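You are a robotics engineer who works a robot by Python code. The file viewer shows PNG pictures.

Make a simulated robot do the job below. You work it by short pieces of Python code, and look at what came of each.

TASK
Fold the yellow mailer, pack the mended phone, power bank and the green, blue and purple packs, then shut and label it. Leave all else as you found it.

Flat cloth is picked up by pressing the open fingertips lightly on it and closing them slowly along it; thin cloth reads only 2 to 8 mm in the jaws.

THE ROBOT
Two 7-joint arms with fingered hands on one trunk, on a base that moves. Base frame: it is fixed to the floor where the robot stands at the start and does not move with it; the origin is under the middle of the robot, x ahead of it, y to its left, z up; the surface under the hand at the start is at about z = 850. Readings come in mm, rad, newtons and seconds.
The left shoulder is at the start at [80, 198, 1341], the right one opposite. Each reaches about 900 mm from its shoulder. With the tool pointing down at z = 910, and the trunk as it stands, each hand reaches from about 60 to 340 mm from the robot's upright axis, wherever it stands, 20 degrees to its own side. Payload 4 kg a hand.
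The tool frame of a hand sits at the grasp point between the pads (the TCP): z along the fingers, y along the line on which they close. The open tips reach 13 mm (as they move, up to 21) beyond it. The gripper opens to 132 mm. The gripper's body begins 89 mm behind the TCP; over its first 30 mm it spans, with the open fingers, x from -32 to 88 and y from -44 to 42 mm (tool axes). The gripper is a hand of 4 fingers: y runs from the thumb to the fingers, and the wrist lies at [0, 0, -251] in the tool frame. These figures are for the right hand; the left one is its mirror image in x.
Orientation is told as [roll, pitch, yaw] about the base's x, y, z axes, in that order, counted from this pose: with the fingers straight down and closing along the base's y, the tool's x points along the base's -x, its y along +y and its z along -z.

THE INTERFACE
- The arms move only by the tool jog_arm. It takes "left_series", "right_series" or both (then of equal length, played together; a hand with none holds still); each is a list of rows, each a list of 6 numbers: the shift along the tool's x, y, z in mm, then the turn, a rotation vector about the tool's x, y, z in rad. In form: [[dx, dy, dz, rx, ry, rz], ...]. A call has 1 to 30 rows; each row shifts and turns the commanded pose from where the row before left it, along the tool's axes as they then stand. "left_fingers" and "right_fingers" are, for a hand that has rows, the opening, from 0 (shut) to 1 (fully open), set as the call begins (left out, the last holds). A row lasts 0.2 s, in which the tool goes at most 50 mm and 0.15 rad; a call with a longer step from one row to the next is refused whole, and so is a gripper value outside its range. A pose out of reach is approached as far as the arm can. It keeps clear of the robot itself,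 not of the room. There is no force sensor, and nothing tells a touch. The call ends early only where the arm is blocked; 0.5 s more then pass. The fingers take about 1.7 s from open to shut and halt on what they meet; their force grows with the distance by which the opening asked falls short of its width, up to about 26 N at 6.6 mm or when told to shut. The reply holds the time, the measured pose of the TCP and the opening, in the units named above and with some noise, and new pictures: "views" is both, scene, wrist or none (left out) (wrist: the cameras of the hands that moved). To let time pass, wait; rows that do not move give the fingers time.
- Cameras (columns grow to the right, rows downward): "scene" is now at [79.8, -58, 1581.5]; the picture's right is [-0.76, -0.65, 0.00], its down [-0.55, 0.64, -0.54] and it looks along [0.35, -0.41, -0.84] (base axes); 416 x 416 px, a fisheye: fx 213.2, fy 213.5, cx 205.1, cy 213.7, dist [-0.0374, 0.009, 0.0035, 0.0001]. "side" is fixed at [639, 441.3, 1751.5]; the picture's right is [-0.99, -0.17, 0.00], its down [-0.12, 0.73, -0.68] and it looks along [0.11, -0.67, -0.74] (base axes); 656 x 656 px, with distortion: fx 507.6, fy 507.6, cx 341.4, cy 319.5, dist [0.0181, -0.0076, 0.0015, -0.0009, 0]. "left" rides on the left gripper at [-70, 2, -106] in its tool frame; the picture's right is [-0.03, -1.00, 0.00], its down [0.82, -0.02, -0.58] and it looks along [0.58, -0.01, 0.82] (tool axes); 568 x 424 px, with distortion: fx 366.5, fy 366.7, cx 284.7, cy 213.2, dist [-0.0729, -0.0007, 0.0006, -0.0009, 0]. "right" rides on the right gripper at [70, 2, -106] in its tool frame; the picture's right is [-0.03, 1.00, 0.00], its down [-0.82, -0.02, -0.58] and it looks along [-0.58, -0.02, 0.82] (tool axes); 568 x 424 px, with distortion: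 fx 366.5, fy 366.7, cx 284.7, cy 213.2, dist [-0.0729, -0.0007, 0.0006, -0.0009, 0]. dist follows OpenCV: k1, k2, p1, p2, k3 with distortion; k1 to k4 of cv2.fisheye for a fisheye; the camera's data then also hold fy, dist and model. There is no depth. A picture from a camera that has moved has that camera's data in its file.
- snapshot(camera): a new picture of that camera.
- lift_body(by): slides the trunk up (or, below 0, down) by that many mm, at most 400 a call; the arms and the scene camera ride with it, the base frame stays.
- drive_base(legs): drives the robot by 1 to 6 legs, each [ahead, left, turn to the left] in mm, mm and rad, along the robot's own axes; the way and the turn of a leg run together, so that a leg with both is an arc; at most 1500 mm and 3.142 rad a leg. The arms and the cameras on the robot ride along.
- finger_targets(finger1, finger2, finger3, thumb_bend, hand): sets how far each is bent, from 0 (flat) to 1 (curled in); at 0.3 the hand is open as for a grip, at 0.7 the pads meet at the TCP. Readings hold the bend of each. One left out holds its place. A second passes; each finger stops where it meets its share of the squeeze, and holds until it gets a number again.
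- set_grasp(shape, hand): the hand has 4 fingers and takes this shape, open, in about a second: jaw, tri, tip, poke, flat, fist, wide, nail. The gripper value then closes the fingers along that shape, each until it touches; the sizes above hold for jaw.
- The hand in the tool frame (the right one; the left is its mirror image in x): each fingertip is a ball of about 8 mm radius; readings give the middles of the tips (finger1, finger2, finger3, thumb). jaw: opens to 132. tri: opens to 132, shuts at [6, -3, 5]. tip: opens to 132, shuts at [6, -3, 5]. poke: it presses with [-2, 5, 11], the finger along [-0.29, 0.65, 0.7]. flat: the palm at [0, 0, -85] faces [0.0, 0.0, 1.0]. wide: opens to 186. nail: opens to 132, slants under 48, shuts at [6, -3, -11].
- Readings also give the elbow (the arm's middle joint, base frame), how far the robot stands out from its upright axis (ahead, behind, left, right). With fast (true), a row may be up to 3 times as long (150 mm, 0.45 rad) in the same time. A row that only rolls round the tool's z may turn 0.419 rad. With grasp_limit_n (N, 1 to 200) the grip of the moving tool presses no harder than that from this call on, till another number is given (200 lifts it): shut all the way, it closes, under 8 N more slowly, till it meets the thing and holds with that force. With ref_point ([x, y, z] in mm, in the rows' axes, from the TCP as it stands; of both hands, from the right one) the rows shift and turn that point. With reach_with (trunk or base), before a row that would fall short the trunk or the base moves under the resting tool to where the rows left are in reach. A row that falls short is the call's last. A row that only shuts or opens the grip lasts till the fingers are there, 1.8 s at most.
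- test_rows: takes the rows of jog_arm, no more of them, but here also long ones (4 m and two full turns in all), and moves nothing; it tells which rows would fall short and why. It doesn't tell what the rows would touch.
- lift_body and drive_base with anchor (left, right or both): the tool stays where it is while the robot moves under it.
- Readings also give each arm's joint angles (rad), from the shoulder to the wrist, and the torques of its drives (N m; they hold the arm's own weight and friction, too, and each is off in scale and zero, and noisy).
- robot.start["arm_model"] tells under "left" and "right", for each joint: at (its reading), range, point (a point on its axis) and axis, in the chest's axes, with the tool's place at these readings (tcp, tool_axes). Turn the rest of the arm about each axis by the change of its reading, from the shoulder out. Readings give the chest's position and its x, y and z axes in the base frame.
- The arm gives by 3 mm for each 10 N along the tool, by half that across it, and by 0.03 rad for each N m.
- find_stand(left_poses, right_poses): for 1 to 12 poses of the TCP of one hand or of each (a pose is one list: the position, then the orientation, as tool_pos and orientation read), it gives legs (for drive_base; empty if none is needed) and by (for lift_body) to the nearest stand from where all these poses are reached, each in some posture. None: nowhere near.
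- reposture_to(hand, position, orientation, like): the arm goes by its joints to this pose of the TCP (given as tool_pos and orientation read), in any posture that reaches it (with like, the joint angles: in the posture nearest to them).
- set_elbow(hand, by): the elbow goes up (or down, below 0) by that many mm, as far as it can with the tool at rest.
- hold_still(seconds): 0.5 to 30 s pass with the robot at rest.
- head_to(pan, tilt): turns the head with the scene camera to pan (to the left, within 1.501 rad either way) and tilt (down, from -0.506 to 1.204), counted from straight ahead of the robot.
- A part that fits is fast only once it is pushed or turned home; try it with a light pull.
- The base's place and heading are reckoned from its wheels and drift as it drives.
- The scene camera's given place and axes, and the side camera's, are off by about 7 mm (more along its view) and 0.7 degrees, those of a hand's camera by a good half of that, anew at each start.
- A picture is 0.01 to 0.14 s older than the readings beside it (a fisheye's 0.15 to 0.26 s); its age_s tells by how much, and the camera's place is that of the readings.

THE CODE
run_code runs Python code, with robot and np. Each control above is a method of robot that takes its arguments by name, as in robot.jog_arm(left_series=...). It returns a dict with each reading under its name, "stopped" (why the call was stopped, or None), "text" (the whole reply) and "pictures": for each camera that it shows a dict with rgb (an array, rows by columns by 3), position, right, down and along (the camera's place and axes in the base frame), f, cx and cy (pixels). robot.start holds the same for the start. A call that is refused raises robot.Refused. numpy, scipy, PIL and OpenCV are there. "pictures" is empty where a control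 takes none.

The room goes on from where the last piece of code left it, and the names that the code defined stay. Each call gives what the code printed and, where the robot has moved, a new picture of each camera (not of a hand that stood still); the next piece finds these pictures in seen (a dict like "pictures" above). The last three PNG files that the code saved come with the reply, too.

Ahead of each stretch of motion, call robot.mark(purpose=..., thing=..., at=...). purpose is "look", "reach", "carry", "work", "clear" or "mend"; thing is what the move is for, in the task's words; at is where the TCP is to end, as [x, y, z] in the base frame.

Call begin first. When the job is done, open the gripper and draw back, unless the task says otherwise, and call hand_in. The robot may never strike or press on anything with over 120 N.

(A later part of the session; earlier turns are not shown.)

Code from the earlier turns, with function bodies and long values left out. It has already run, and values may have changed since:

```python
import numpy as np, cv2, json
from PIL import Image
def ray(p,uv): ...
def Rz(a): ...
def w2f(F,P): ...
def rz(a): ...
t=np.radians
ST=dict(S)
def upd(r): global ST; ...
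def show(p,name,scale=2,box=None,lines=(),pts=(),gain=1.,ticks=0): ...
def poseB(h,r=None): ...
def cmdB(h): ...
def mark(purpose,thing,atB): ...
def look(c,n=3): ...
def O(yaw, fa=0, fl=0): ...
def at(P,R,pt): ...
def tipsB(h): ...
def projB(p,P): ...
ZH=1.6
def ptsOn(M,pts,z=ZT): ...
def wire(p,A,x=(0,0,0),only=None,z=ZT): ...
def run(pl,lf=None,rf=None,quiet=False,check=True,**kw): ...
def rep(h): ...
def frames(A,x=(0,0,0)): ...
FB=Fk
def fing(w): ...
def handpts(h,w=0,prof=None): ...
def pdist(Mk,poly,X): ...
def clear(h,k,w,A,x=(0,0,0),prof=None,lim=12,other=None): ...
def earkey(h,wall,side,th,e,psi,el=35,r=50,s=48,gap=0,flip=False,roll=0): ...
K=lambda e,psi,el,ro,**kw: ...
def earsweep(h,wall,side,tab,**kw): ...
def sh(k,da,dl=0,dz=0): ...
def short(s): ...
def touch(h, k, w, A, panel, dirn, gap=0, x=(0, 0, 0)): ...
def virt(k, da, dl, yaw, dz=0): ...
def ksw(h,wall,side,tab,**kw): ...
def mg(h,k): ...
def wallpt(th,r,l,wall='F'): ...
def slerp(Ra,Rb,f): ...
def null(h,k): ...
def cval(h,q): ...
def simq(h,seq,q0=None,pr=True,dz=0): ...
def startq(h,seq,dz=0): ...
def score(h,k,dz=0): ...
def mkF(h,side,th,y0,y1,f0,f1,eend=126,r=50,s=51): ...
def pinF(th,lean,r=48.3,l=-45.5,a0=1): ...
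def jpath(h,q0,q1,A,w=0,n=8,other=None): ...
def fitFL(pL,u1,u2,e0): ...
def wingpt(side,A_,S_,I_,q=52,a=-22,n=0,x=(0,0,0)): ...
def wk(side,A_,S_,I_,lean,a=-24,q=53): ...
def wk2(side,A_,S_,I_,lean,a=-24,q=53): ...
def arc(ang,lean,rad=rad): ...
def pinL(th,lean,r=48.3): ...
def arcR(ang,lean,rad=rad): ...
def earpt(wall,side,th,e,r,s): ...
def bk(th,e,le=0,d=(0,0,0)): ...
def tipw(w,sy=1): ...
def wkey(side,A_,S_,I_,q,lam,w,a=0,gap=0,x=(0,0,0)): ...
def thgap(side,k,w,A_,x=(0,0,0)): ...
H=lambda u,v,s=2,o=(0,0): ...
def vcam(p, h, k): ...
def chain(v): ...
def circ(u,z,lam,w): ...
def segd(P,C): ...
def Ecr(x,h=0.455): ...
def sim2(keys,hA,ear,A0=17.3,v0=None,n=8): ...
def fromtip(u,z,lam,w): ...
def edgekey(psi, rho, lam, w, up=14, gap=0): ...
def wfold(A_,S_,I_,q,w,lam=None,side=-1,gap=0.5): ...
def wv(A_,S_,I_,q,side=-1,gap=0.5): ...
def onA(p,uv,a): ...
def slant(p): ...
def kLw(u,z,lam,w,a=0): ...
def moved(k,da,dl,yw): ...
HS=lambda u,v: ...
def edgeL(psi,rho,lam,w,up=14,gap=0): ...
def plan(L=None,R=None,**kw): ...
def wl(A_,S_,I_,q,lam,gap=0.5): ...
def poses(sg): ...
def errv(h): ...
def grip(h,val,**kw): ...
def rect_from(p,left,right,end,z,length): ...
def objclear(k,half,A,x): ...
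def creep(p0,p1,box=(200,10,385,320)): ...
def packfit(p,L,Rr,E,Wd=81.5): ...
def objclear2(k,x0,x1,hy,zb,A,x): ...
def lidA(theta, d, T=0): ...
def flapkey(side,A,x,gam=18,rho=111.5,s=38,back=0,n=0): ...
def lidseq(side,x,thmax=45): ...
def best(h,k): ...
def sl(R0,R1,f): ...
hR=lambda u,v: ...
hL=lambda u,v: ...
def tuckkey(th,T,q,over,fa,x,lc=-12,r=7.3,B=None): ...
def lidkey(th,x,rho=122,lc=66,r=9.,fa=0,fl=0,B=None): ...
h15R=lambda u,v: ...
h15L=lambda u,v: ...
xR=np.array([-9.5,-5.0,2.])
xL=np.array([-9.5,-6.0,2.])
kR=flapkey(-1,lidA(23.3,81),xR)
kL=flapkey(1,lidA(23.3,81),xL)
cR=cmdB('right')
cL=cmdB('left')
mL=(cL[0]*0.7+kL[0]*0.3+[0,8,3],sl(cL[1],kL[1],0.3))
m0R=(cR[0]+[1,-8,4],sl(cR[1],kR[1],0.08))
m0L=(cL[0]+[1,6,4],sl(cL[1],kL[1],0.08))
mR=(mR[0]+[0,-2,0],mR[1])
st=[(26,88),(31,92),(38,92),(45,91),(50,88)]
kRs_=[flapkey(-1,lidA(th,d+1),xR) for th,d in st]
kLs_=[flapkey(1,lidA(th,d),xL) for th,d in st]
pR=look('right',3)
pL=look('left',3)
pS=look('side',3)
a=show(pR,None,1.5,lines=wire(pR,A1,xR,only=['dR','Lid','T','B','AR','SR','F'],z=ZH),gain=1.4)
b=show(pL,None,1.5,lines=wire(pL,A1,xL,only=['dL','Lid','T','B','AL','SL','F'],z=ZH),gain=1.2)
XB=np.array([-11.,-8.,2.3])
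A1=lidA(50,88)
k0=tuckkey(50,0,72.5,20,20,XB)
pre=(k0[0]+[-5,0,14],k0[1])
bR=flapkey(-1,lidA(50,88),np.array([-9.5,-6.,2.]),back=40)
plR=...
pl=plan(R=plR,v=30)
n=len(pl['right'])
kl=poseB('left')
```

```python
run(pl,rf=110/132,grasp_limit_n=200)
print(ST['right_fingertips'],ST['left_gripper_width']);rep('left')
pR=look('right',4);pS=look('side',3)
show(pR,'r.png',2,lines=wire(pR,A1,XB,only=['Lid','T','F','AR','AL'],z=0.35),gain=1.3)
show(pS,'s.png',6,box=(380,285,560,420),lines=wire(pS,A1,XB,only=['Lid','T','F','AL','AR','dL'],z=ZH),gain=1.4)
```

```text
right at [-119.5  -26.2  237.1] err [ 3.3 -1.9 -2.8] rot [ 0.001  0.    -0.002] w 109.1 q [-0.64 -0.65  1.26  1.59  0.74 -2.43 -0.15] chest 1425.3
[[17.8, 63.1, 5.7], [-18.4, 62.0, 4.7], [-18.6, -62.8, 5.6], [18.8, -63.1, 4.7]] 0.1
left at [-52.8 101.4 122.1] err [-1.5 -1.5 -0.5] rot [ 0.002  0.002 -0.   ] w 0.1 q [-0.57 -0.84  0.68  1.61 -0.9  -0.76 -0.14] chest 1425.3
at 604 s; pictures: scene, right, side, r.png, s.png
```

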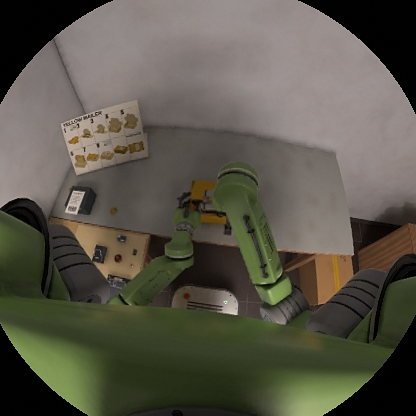

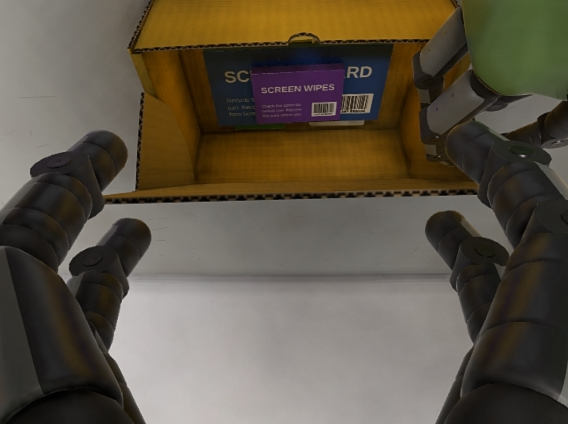

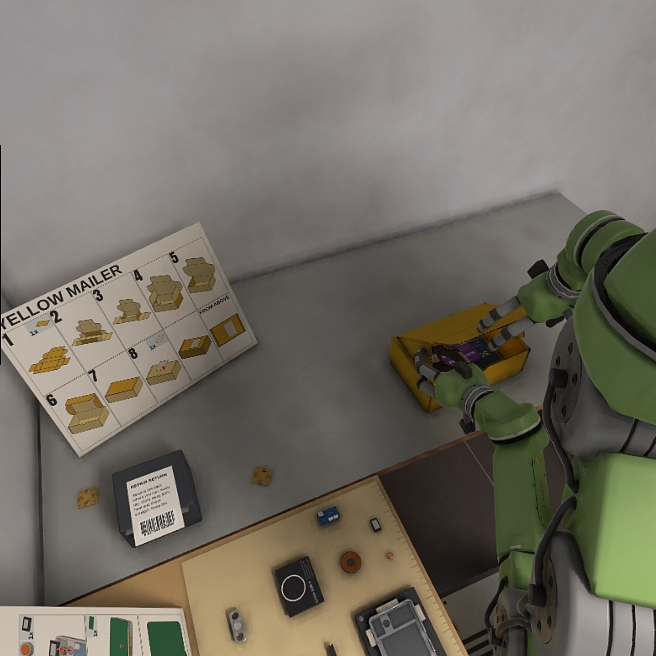

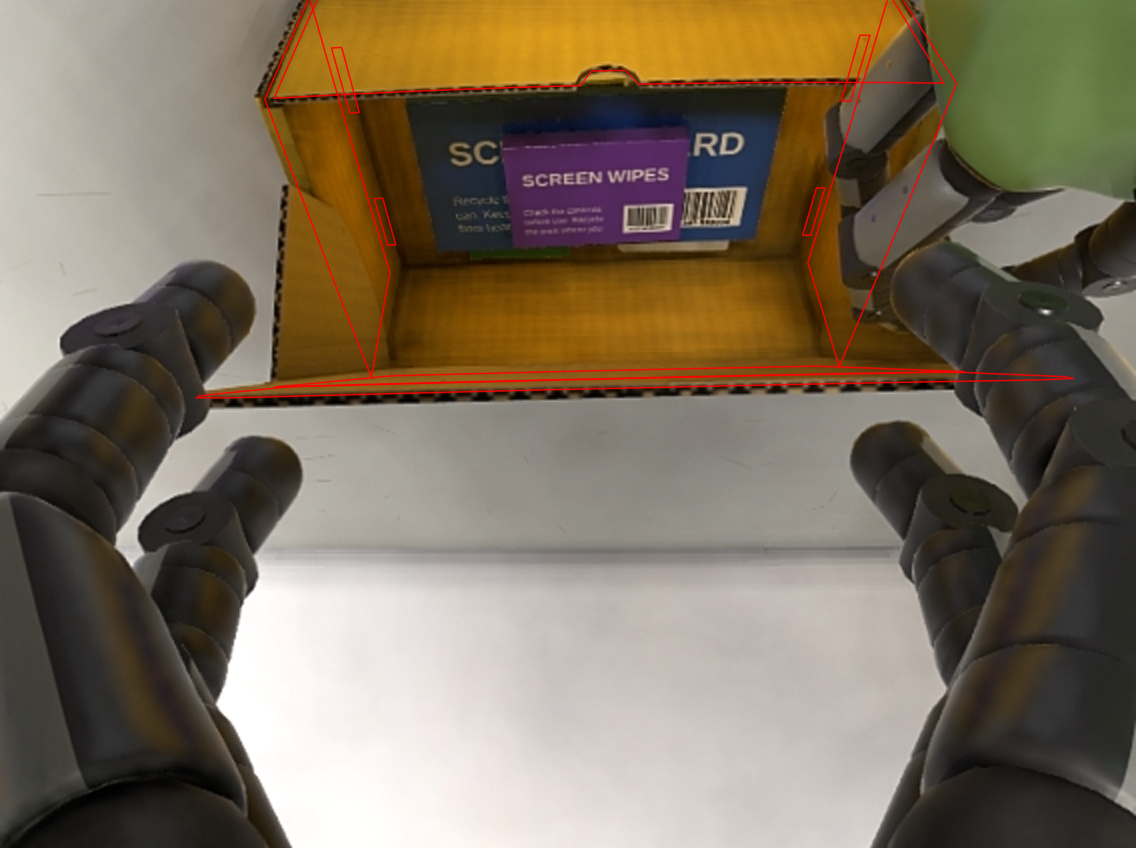

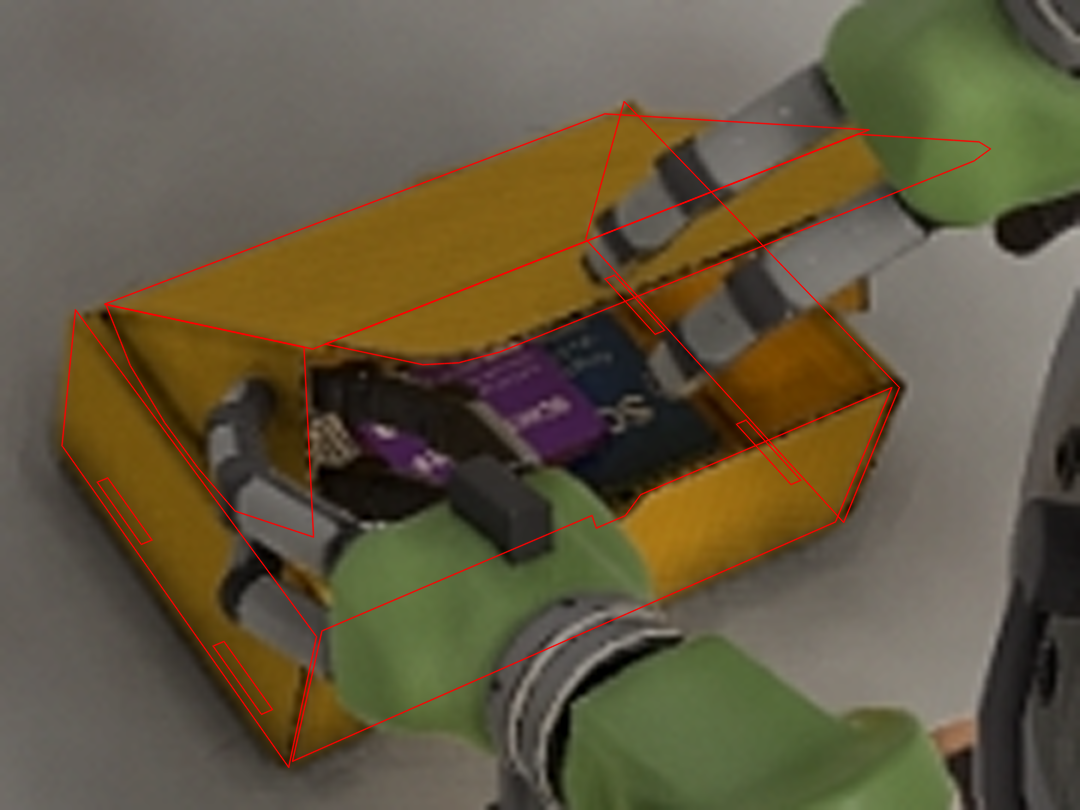

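```python
from scipy.ndimage import map_coordinates
def strip(p,P0,P1,dv,n=700,m=13):
    u=np.linspace(0,1,n)[:,None];P=P0*(1-u)+P1*u;uv=projB(p,P);g=p['rgb'].astype(float)[...,0]
    return np.array([map_coordinates(g,[uv[:,1]+d,uv[:,0]],order=1) for d in np.linspace(dv[0],dv[1],m)]),np.linalg.norm(P1-P0)
def pitch(S,L):
    n=S.shape[1];x=np.linspace(0,L,n);S=S-gaussian_filter1d(S,40,axis=1);w=np.hanning(n)
    ps=np.arange(2.5,12,0.002);E=np.exp(2j*np.pi*x[None]/ps[:,None]);F=(np.abs((S*w)@E.T)**2).sum(0)
    from scipy.signal import find_peaks
    i=find_peaks(F)[0];i=i[np.argsort(-F[i])[:3]];return ps[i].round(3),(F[i]/F.max()).round(2)
from scipy.ndimage import gaussian_filter1d
M=frames(A1,XB)
T0,T1=ptsOn(M['T'],[(373,-75),(373,50)],ZH);S1,L1=strip(pR,T0,T1,(-1,8))
F0,F1=ptsOn(M['F'],[(-153.3,-110),(-153.3,-16)],ZH);S2,L2=strip(pR,F0,F1,(-3,4))
F0,F1=ptsOn(M['F'],[(-153.3,16),(-153.3,85)],ZH);S3,L3=strip(pR,F0,F1,(-3,4))
print(pitch(S1,L1),pitch(S2,L2),pitch(S3,L3))
Image.fromarray(np.clip(np.vstack([cv2.resize(s,(1400,80)) for s in (S1,S2,S3)])*1.8,0,255).astype(np.uint8)).save('h.png')
c=w2f(FB,pR['position']);print(c,np.linalg.norm(((T0+T1)/2-c)[[0,2]]),np.linalg.norm(((F0+F1)/2-c)[[0,2]]))
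```

```text
(array([7.848, 3.916, 4.186]), array([1.  , 0.29, 0.1 ])) (array([7.706, 3.81 , 4.152]), array([1.  , 0.24, 0.17])) (array([7.698, 3.82 , 4.152]), array([1.  , 0.27, 0.22]))
[-225.09207567  -29.50193569  315.67799188] 155.84528509842852 273.30485145497414
at 604 s; pictures: h.png
```

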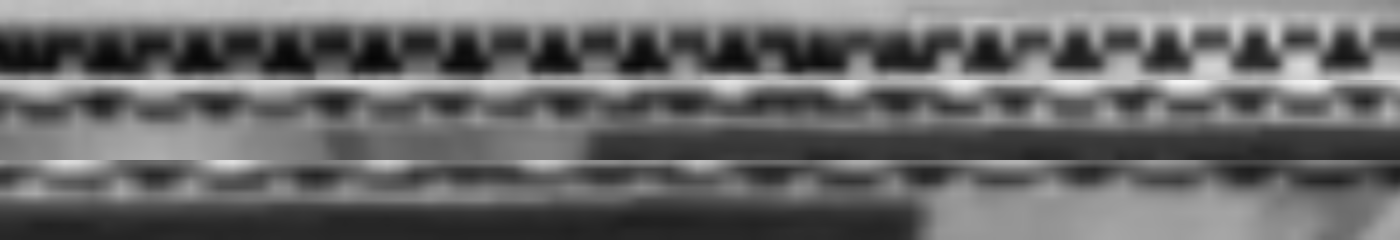

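```python
def tuckkey(th,T,q,over,fa,x,lc=-12,r=7.3,B=None,ext=1.5):
    A=lidA(th,89,T)
    if B is not None: A['B']=B;A['Lid']=th+90-B
    Fm=frames(A,x);M=Fm['T']
    P=(M@np.array([300.5+q+r*np.sin(t(over)),lc,0.35-r*np.cos(t(over)),1]))[:3]+ext*Fm['Lid'][:3,0]
    return at(P,rz(t(x[2]))@O(0,fa,0),(-18,0,5))
eR=poseB('right')[0]-cmdB('right')[0];print(eR)
eR=np.array([2.5,-1.5,-2.])
cp=lambda k,e:(k[0]-e,k[1])
k0=cp(tuckkey(49.5,0,74,20,20,XB),eR);k1=cp(tuckkey(49.5,5,74,20,23,XB),eR)
print(cmdB('right')[0],k0[0],k1[0],clear('left',poseB('left'),0,lidA(50,88,6),XB,lim=20))
mark('work','yellow mailer tuck flap',k1[0])
run(plan(R=[k0,k1],v=6))
print(ST['right_fingertips'],k1[0]+eR)
pR=look('right',4);pS=look('side',3)
A1=lidA(49.5,88,5)
show(pR,'r.png',3,box=(60,100,520,300),lines=wire(pR,A1,XB,only=['T'],z=0.35),gain=1.4)
show(pS,'s.png',8,box=(420,290,560,380),gain=1.5)
```

```text
[ 3.27266138 -1.89458336 -2.77268634]
[-122.78604731  -24.29864576  239.87268634] [-121.25792419  -22.83768037  231.25722974] [-125.8185343   -23.0208534   225.46128858] dL:f1.0 -2.0, Lid:f2.0 11.8, SL:th.0 14.7, IL:f1.0 15.9, AL:th.0 16.7, T:f2.1.25 19.3
right at [-124.2  -24.   224.2] err [ 1.7 -1.  -1.3] rot [ 0.002 -0.002 -0.   ] w 109.2 q [-0.68 -0.66  1.16  1.68  0.61 -2.31 -0.21] chest 1425.2
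[[17.8, 63.1, 5.7], [-18.4, 62.0, 4.7], [-18.6, -62.8, 5.6], [18.8, -63.1, 4.7]] [-123.3185343   -24.5208534   223.46128858]
at 605 s; pictures: scene, right, side, r.png, s.png
```

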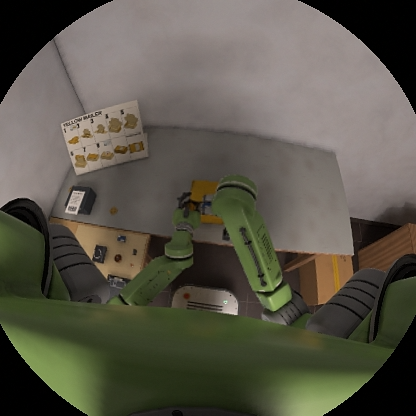

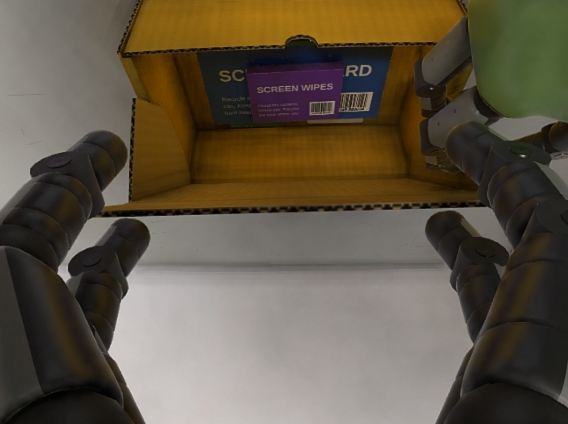

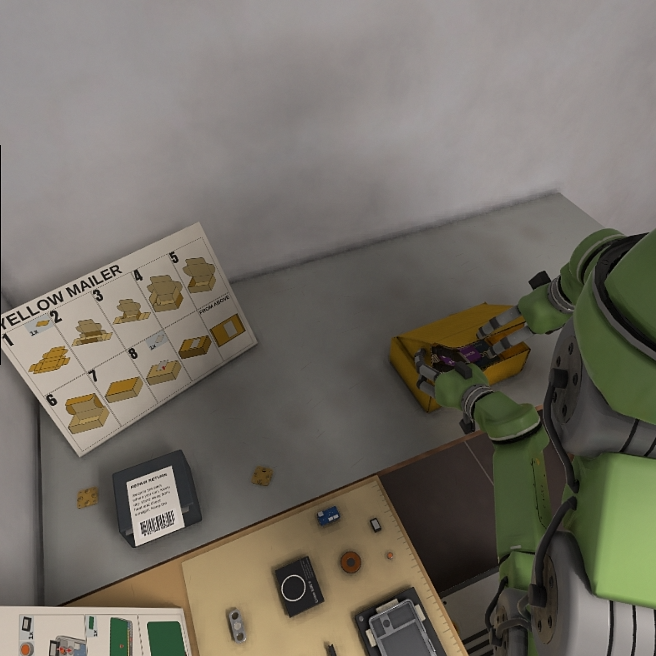

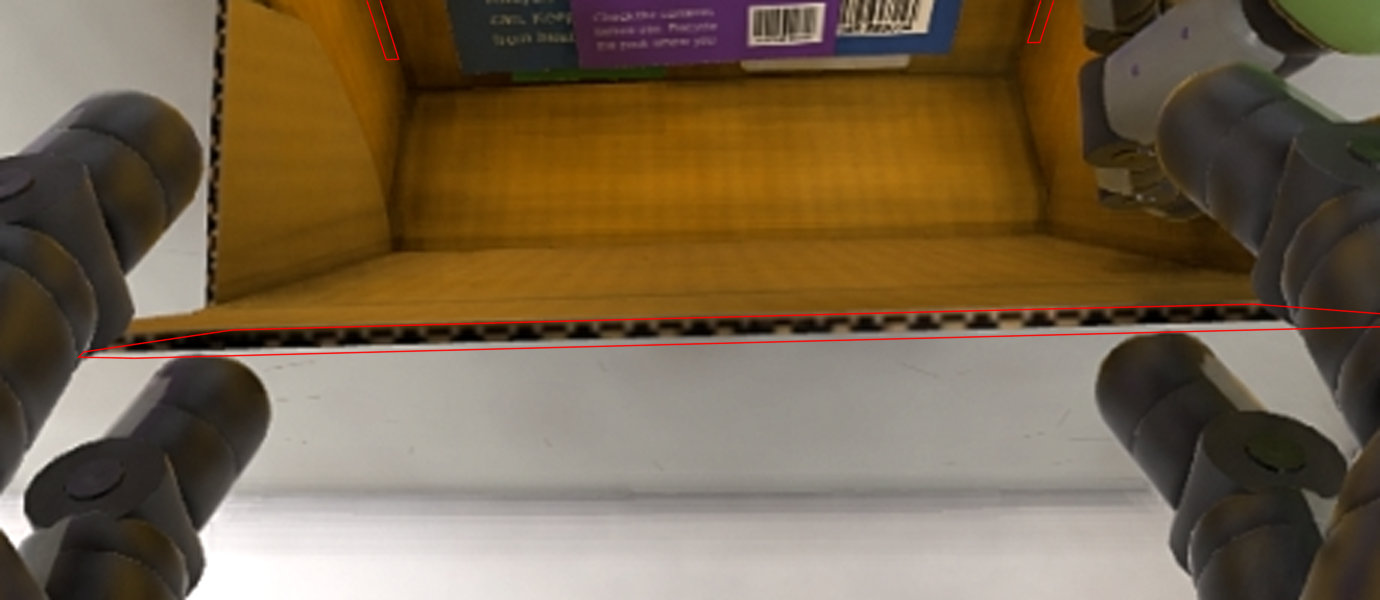

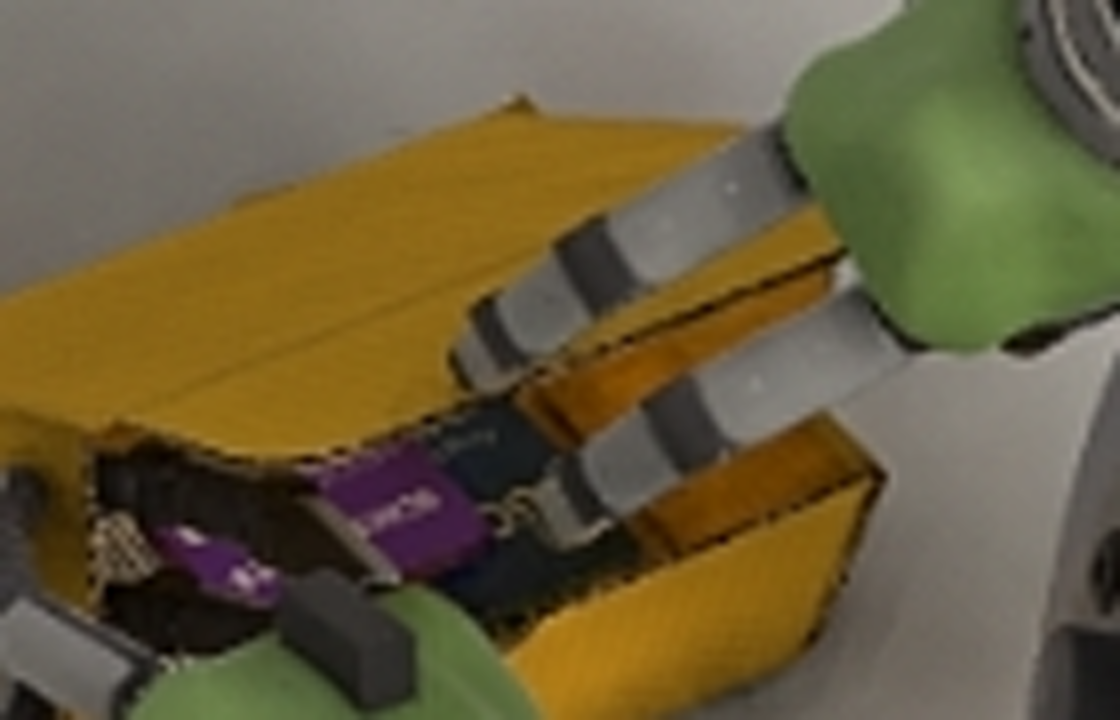

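```python
def edge_tool(p,u0,u1,vlo,vhi,true_pitch=7.70,depth=145):
    g=p['rgb'].astype(float)
    # outer border of the tuck's edge: darkest band
    us=np.arange(u0,u1);vs=[]
    G=cv2.blur(g.sum(2),(21,1))
    for u in us: 
        col=G[vlo:vhi,u];i=col.argmin();w=np.maximum(0,col[max(0,i-4):i+5].max()-col[max(0,i-4):i+5]);vs.append(vlo+np.average(np.arange(max(0,i-4),max(0,i-4)+len(w)),weights=w**2))
    c=np.polyfit(us,vs,2);P,Rr=poseB('right');cam=w2f(FB,p['position'])
    ends=[]
    for u in (u0,u1):
        d=ray(p,(u,np.polyval(c,u)))[0]@Rz(FB[1]);dt=Rr.T@d;ends.append(cam+d*depth/np.hypot(dt[0],dt[2]))
    S,L=strip(p,ends[0],ends[1],(-3,3));pt,_=pitch(S,L);sc=true_pitch/pt[0]
    E=[cam+(e-cam)*sc for e in ends];return pt,[(Rr.T@(e-P)).round(1) for e in E],[e.round(1) for e in E]
print(edge_tool(pR,150,450,200,220))
M=frames(A1,XB);P,Rr=poseB('right');print([(Rr.T@(e-P)).round(1) for e in ptsOn(M['T'],[(376,-70),(376,50)],ZH)])
tb=tipsB('right');print(np.round(tb,1))
show(pS,'s.png',10,box=(450,310,540,370),lines=[projB(pS,ptsOn(M['T'],[(376,-88),(376,88)],0.35))],pts=projB(pS,tb),gain=1.5)
```

```text
(array([7.554, 3.77 , 4.054]), [array([-13. , -56.6,  14.8]), array([-12.6,  65.9,  15.1])], [array([-104.2,  -79.9,  215.6]), array([-109.3,   42.6,  215.4])])
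[array([-12.8, -58.6,  12.4]), array([-12.6,  61.4,  12.6])]
[[-140.8   38.5  212.1]
 [-107.9   38.7  227.2]
 [-102.4  -86.   226.2]
 [-137.1  -87.6  212.4]]
at 605 s; pictures: s.png
```

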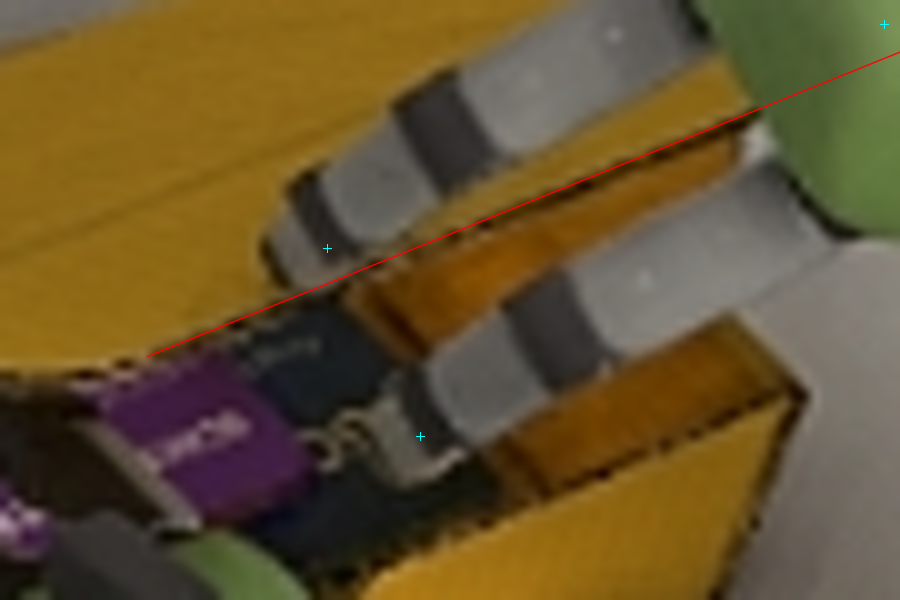

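```python
eR=np.array([1.7,-1.,-1.3])
k2=cp(tuckkey(50,9,73,20,26,XB,ext=1.0),eR);print(k2[0]-cmdB('right')[0])
run(plan(R=[k2],v=5))
bL=flapkey(1,lidA(50,88),np.array([-9.5,-7.,2.]),back=40)
mark('clear','yellow mailer dust flap',bL[0])
grip('left',26/132,grasp_limit_n=200)
pR=look('right',4);pS=look('side',3);pL=look('left',3)
A1=lidA(50,88,9)
print(edge_tool(pR,150,450,200,222));rep('right');rep('left')
show(pR,'r.png',3,box=(60,20,520,300),lines=wire(pR,A1,XB,only=['T','F'],z=2.85),gain=1.4)
show(pS,'s.png',6,box=(380,285,560,420),lines=wire(pS,A1,XB,only=['Lid','T','F','AL','AR','dL'],z=ZH),gain=1.4)
```

```text
[-2.47055976 -0.63135925 -8.16892192]
right at [-125.1  -23.1  216.3] err [ 3.1  0.5 -1. ] rot [-0.002 -0.001  0.001] w 109.6 q [-0.71 -0.68  1.09  1.74  0.52 -2.22 -0.24] chest 1425.2
left w 26.3 [[-17.8, 21.3, 4.4], [18.3, 20.6, 5.0], [18.8, -20.7, 5.5], [-19.2, -20.9, 5.2]] t 607.9
(array([7.726, 3.85 , 4.144]), [array([-12.2, -54. ,  13. ]), array([-12.1,  65.8,  13. ])], [array([-108.4,  -77.9,  209.8]), array([-113.3,   41.8,  209.6])])
right at [-127.2  -24.7  216.1] err [ 1.1 -1.  -1.2] rot [-0.001  0.002  0.   ] w 108.4 q [-0.71 -0.68  1.08  1.75  0.52 -2.22 -0.25] chest 1425.2
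left at [-51.1 101.2 122. ] err [ 0.2 -1.8 -0.6] rot [ 0.002  0.002 -0.   ] w 26.3 q [-0.57 -0.84  0.68  1.61 -0.91 -0.76 -0.14] chest 1425.2
at 608 s; pictures: scene, right, left, side, r.png, s.png
```

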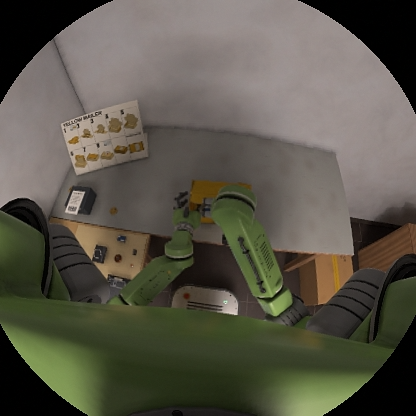

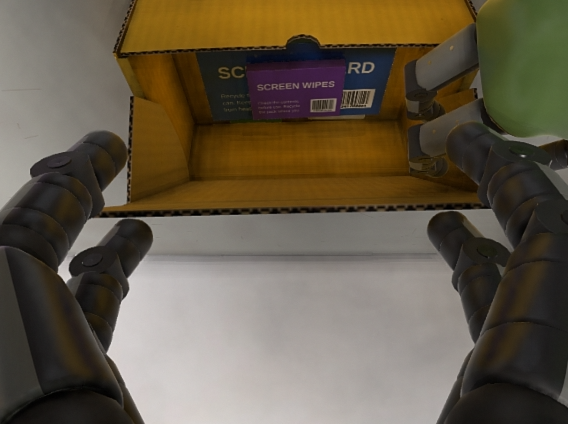

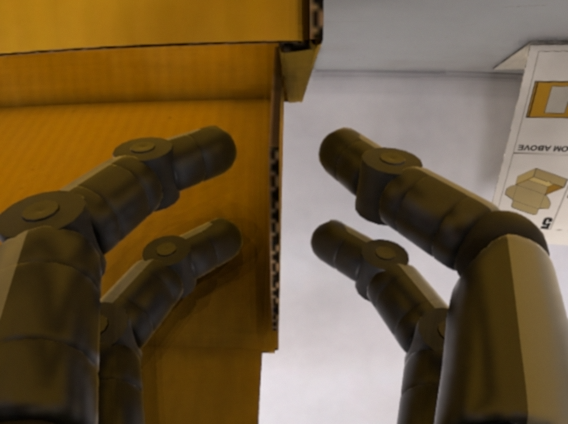

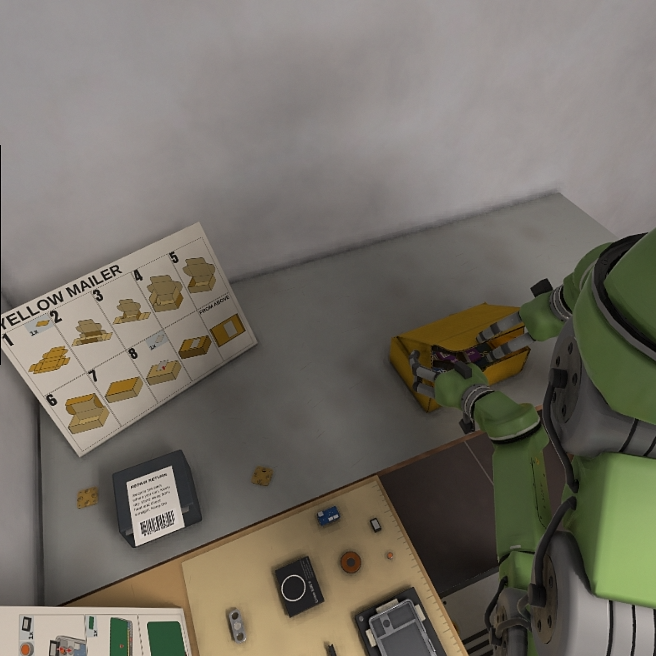

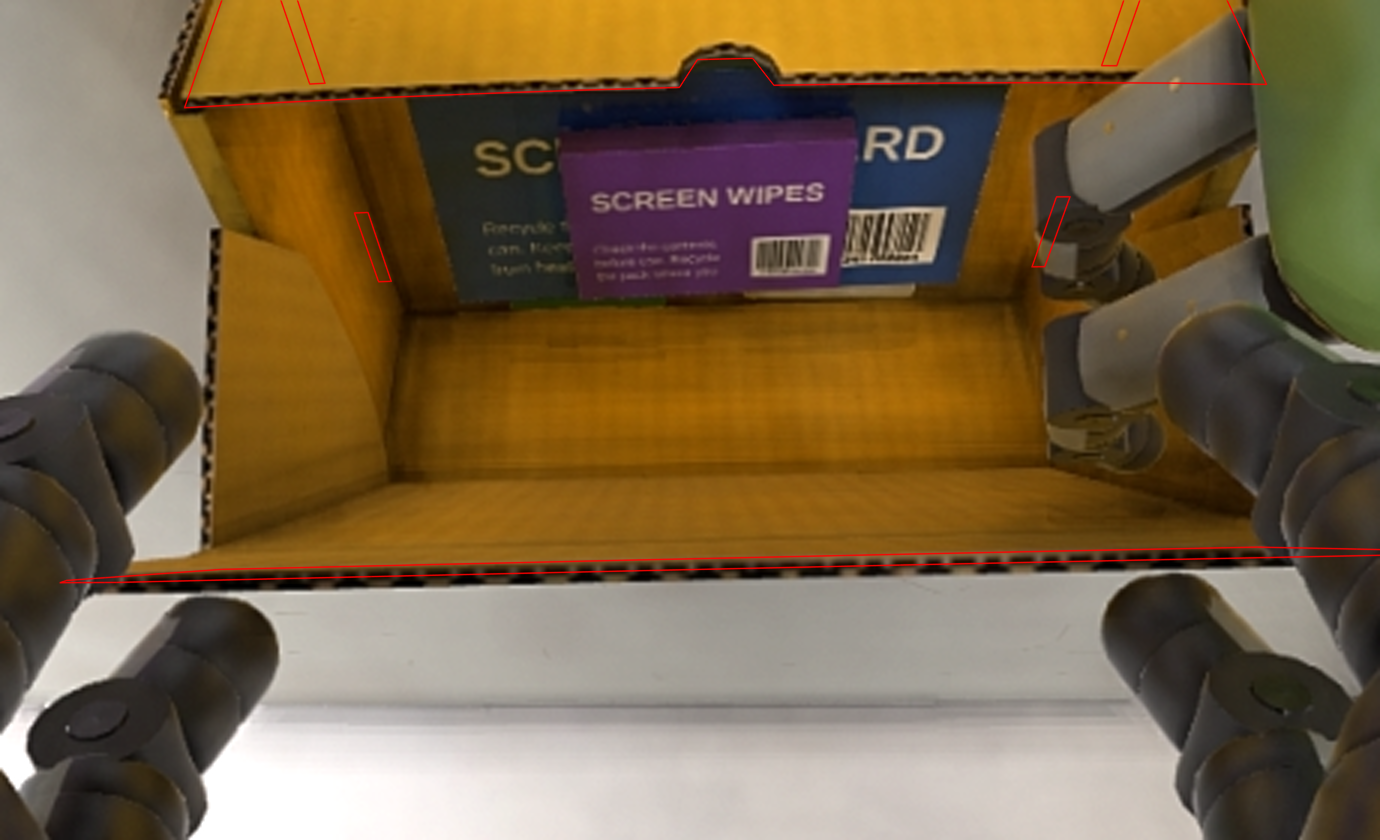

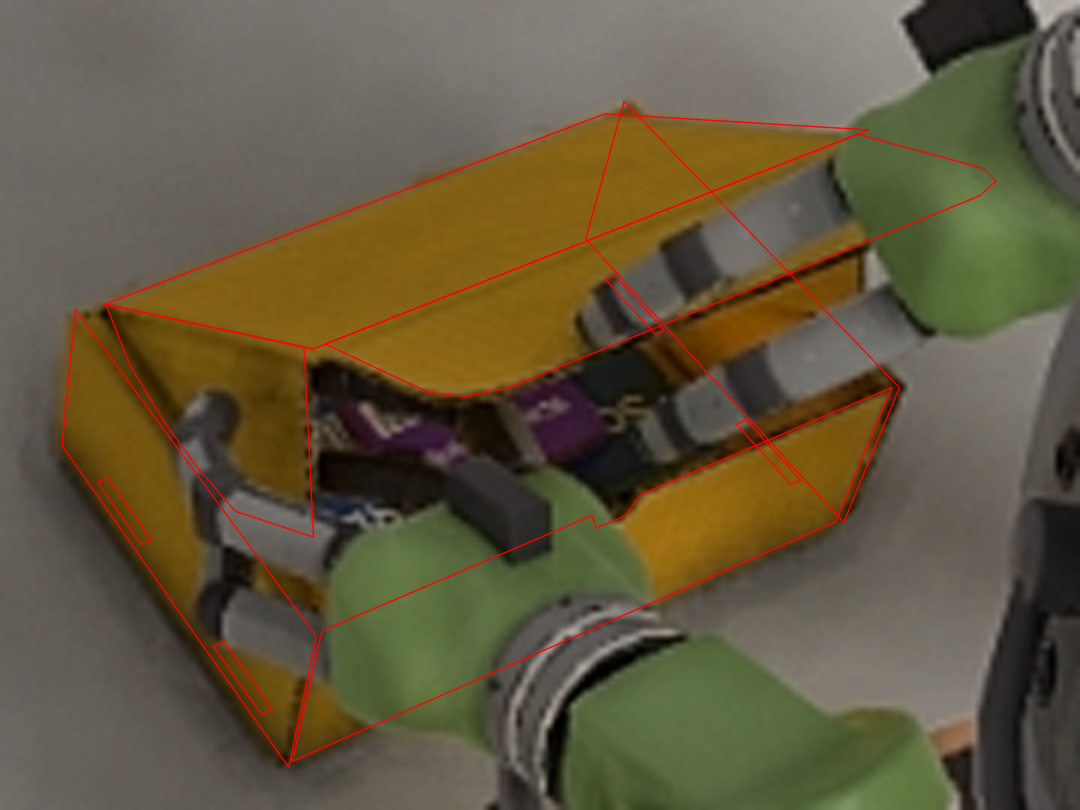

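```python
A1=lidA(51,88,8)
kL0=lidkey(51,XB,r=26,lc=76,fl=-6)
plL=[bL,(np.array([-88,140,140.]),O(180,63,8)),(np.array([-52,180,152.]),O(180,53,12)),(np.array([0,180,170.]),O(180,35,5)),(np.array([24,135,190.]),O(181,12,-4)),kL0]
pl=plan(L=plL,v=26);kr=poseB('right')
for i,kl in enumerate(pl['left']): print(i,kl[0].round(0),clear('left',kl,26,A1,XB,lim=20,other=(kr,110)))
o=simq('left',pl['left'])
```

```text
0 [-62. 102. 127.] dL:f1.0 10.0, Lid:f2.0 12.7, HAND body-f1.0 15, T:f2.0.75 17.0
1 [-85. 101. 136.] HAND f2.2.5-f1.0 17, dL:f2.0 17.5, T:f2.0 19.5
2 [-88. 111. 139.] dL:f2.0 14.1, T:f2.0 18.5, HAND f2.2.5-f1.0 20
3 [-88. 141. 140.] dL:f2.0 18.0, T:f2.1.75 18.7
4 [-76. 164. 145.] T:f2.2 17.1
5 [-55. 180. 151.] 
6 [-35. 180. 157.] 
7 [-13. 180. 164.] 
8 [  2. 180. 171.] 
9 [ 11. 173. 178.] 
10 [ 19. 159. 185.] 
11 [ 24. 142. 190.] 
12 [ 23. 124. 190.] 
13 [ 17. 102. 187.] 
14 [  7.  78. 183.] 
15 [  3.  69. 181.] Lid:th.0 16.0, dL:th.0 19.8
left margin 0.27 0.21 0.17 0.10 0.05 0.08 0.15 0.25 0.34 0.28 0.21 0.19 0.19 0.19 0.20 0.21 
   body 177 189 184 161 138 125 121 121 124 132 142 156 167 175 181 183 
   end [-0.2  -0.16  1.45  0.52  0.89 -2.21 -0.5 ]
at 608 s; pictures: none, as the robot has not moved
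```

```python
plL[0]=(bL[0]+[-1,6,0],bL[1]);plL[1]=(np.array([-90,142,139.]),O(180,63,7))
pl=plan(L=plL,v=26)
for i,kl in enumerate(pl['left'][:5]): print(i,kl[0].round(0),clear('left',kl,26,A1,XB,lim=20,other=(kr,110)))
mark('reach','yellow mailer lid',kL0[0])
run(pl)
rep('right')
pR=look('right',3);pS=look('side',3);pL=look('left',3)
show(pL,'l.png',2,lines=wire(pL,A1,XB,only=['T','Lid','AL','F'],z=0.35),gain=1.2)
```

```text
0 [-62. 103. 127.] dL:f1.0 9.0, Lid:f2.0 12.6, HAND body-f1.0 16, T:f2.0.75 16.9
1 [-85. 105. 136.] dL:f2.0 14.7, T:f2.0 19.5, HAND f2.2.5-f1.0 20
2 [-90. 117. 138.] dL:f2.0 13.6, T:f2.0 19.6, HAND f2.2.5-f1.0 26
3 [-90. 145. 139.] 
4 [-76. 167. 144.] T:f2.2 19.2
left at [  2.5  68.2 181.6] err [-0.2 -0.9  0.6] rot [ 0.005 -0.002  0.001] w 26.4 q [-0.21 -0.16  1.38  0.64  0.95 -2.31 -0.42] chest 1419.6
right at [-127.   -24.9  215.9] err [ 1.3 -1.3 -1.4] rot [-0.001  0.002  0.   ] w 110.2 q [-0.71 -0.7   1.13  1.73  0.52 -2.22 -0.24] chest 1419.6
at 612 s; pictures: scene, left, side, l.png
```

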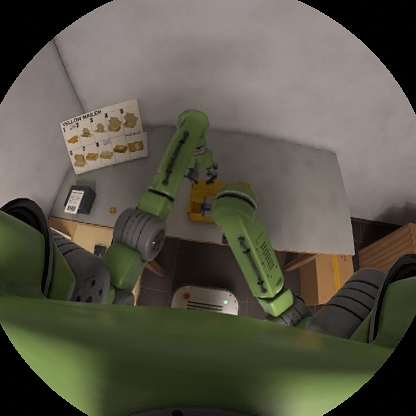

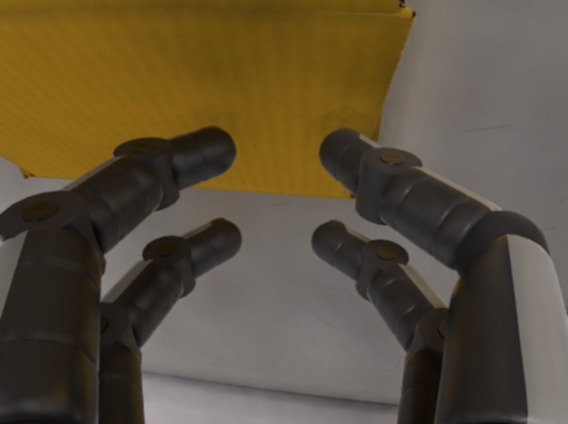

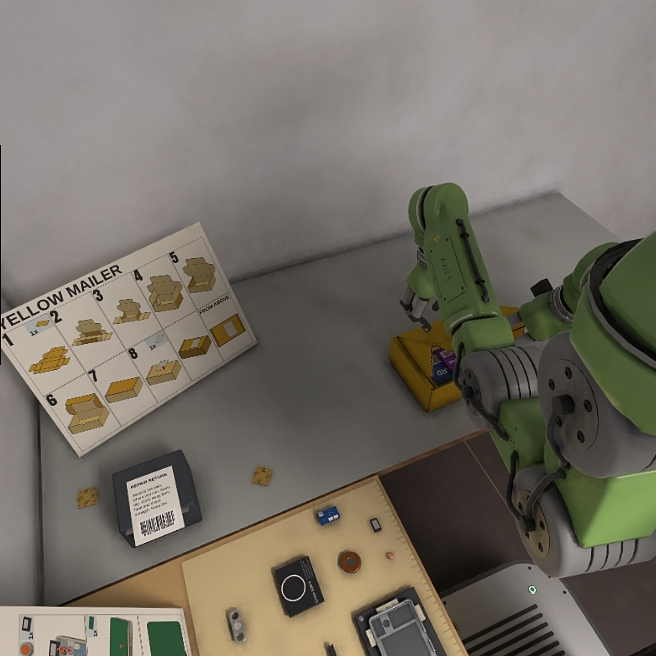

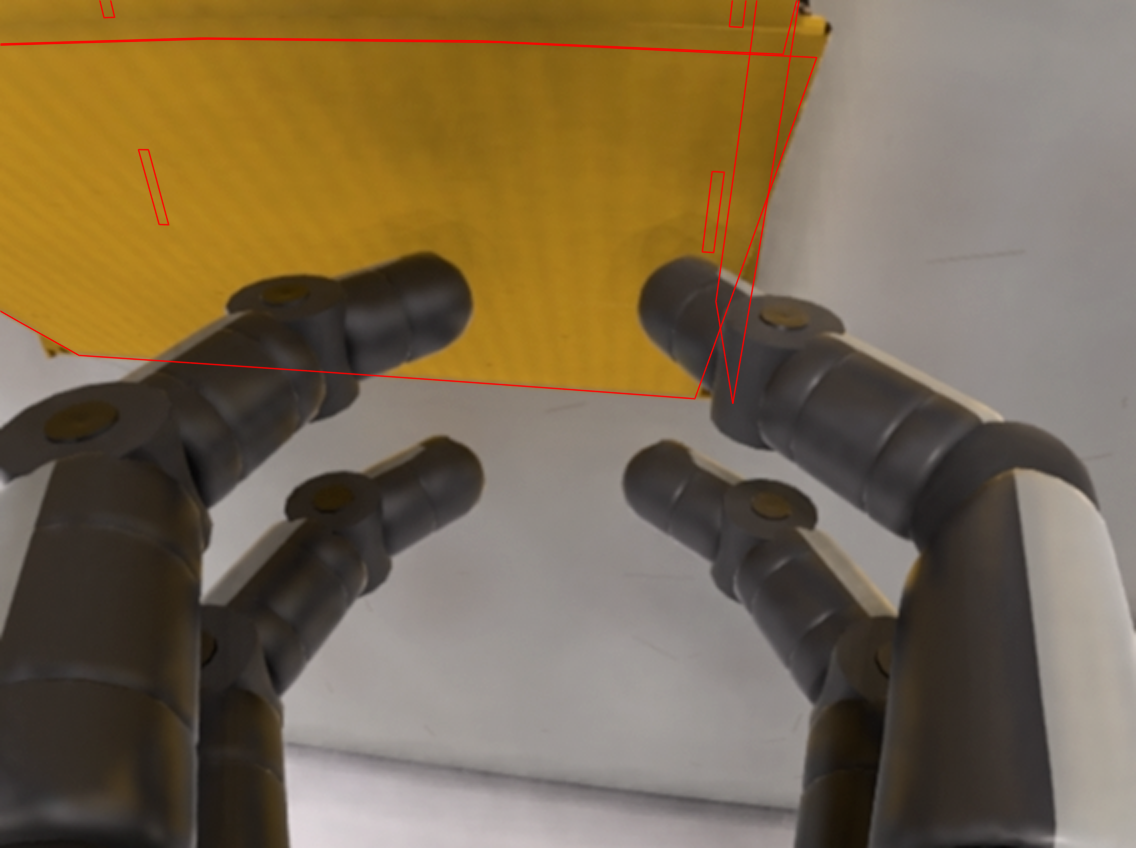

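```python
tk=lambda th,T,q,ov,fa,**k:tuckkey(th,T,q,ov,fa,XB,ext=3.0,**k)
print(poseB('right')[0],tk(51,6,70.5,20,26,r=8)[0])
eR=np.array([1.3,-1.2,-1.3])
TS1=[(51,20,70.5,20,35),(51,36,70.5,20,43),(51.5,50,70.5,7,43),(52,63,70,0,42)]
kRs=[cp(tk(*s,r=7.6),eR) for s in TS1]
kLs=[lidkey(52,XB,r=13,lc=72,fl=-6)]
pl=plan(R=kRs,L=kLs,v=9,w=0.08);print(len(pl['left']))
simq('right',pl['right'])
mark('work','yellow mailer tuck flap',kRs[-1][0])
run(pl)
A1=lidA(52,88,63)
pR=look('right',3);pS=look('side',3);pL=look('left',3)
a=show(pR,None,1.5,lines=wire(pR,A1,XB,only=['T','F'],z=0.35),gain=1.4)
b=show(pL,None,1.5,lines=wire(pL,A1,XB,only=['T','Lid'],z=0.35),gain=1.2)
Image.fromarray(np.hstack([a,b])).save('h.png')
show(pS,'s.png',6,box=(380,285,560,420),lines=wire(pS,A1,XB,only=['Lid','T','F','AL','AR','dL'],z=ZH),gain=1.4)
```

```text
[-126.98494419  -24.9339368   215.9       ] [-125.90187365  -24.62461102  216.65635914]
11
right margin 0.43 0.41 0.39 0.36 0.35 0.34 0.35 0.36 0.37 0.37 0.36 
   body 195 200 205 210 215 219 219 219 218 216 216 
   end [-0.91 -0.79  0.77  1.86 -0.07 -1.59 -0.27]
left at [ -5.5  62.7 168.8] err [ 1.2 -2.1 -0.6] rot [ 0.005 -0.002  0.001] w 26.4 q [-0.22 -0.2   1.37  0.67  0.92 -2.28 -0.43] chest 1419.6
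right at [-135.9  -24.5  138.6] err [ 1.8 -0.7 -3.6] rot [-0.002 -0.002 -0.007] w 109.2 q [-0.91 -0.77  0.74  1.87 -0.07 -1.6  -0.26] chest 1419.6
at 615 s; pictures: scene, right, left, side, h.png, s.png
```

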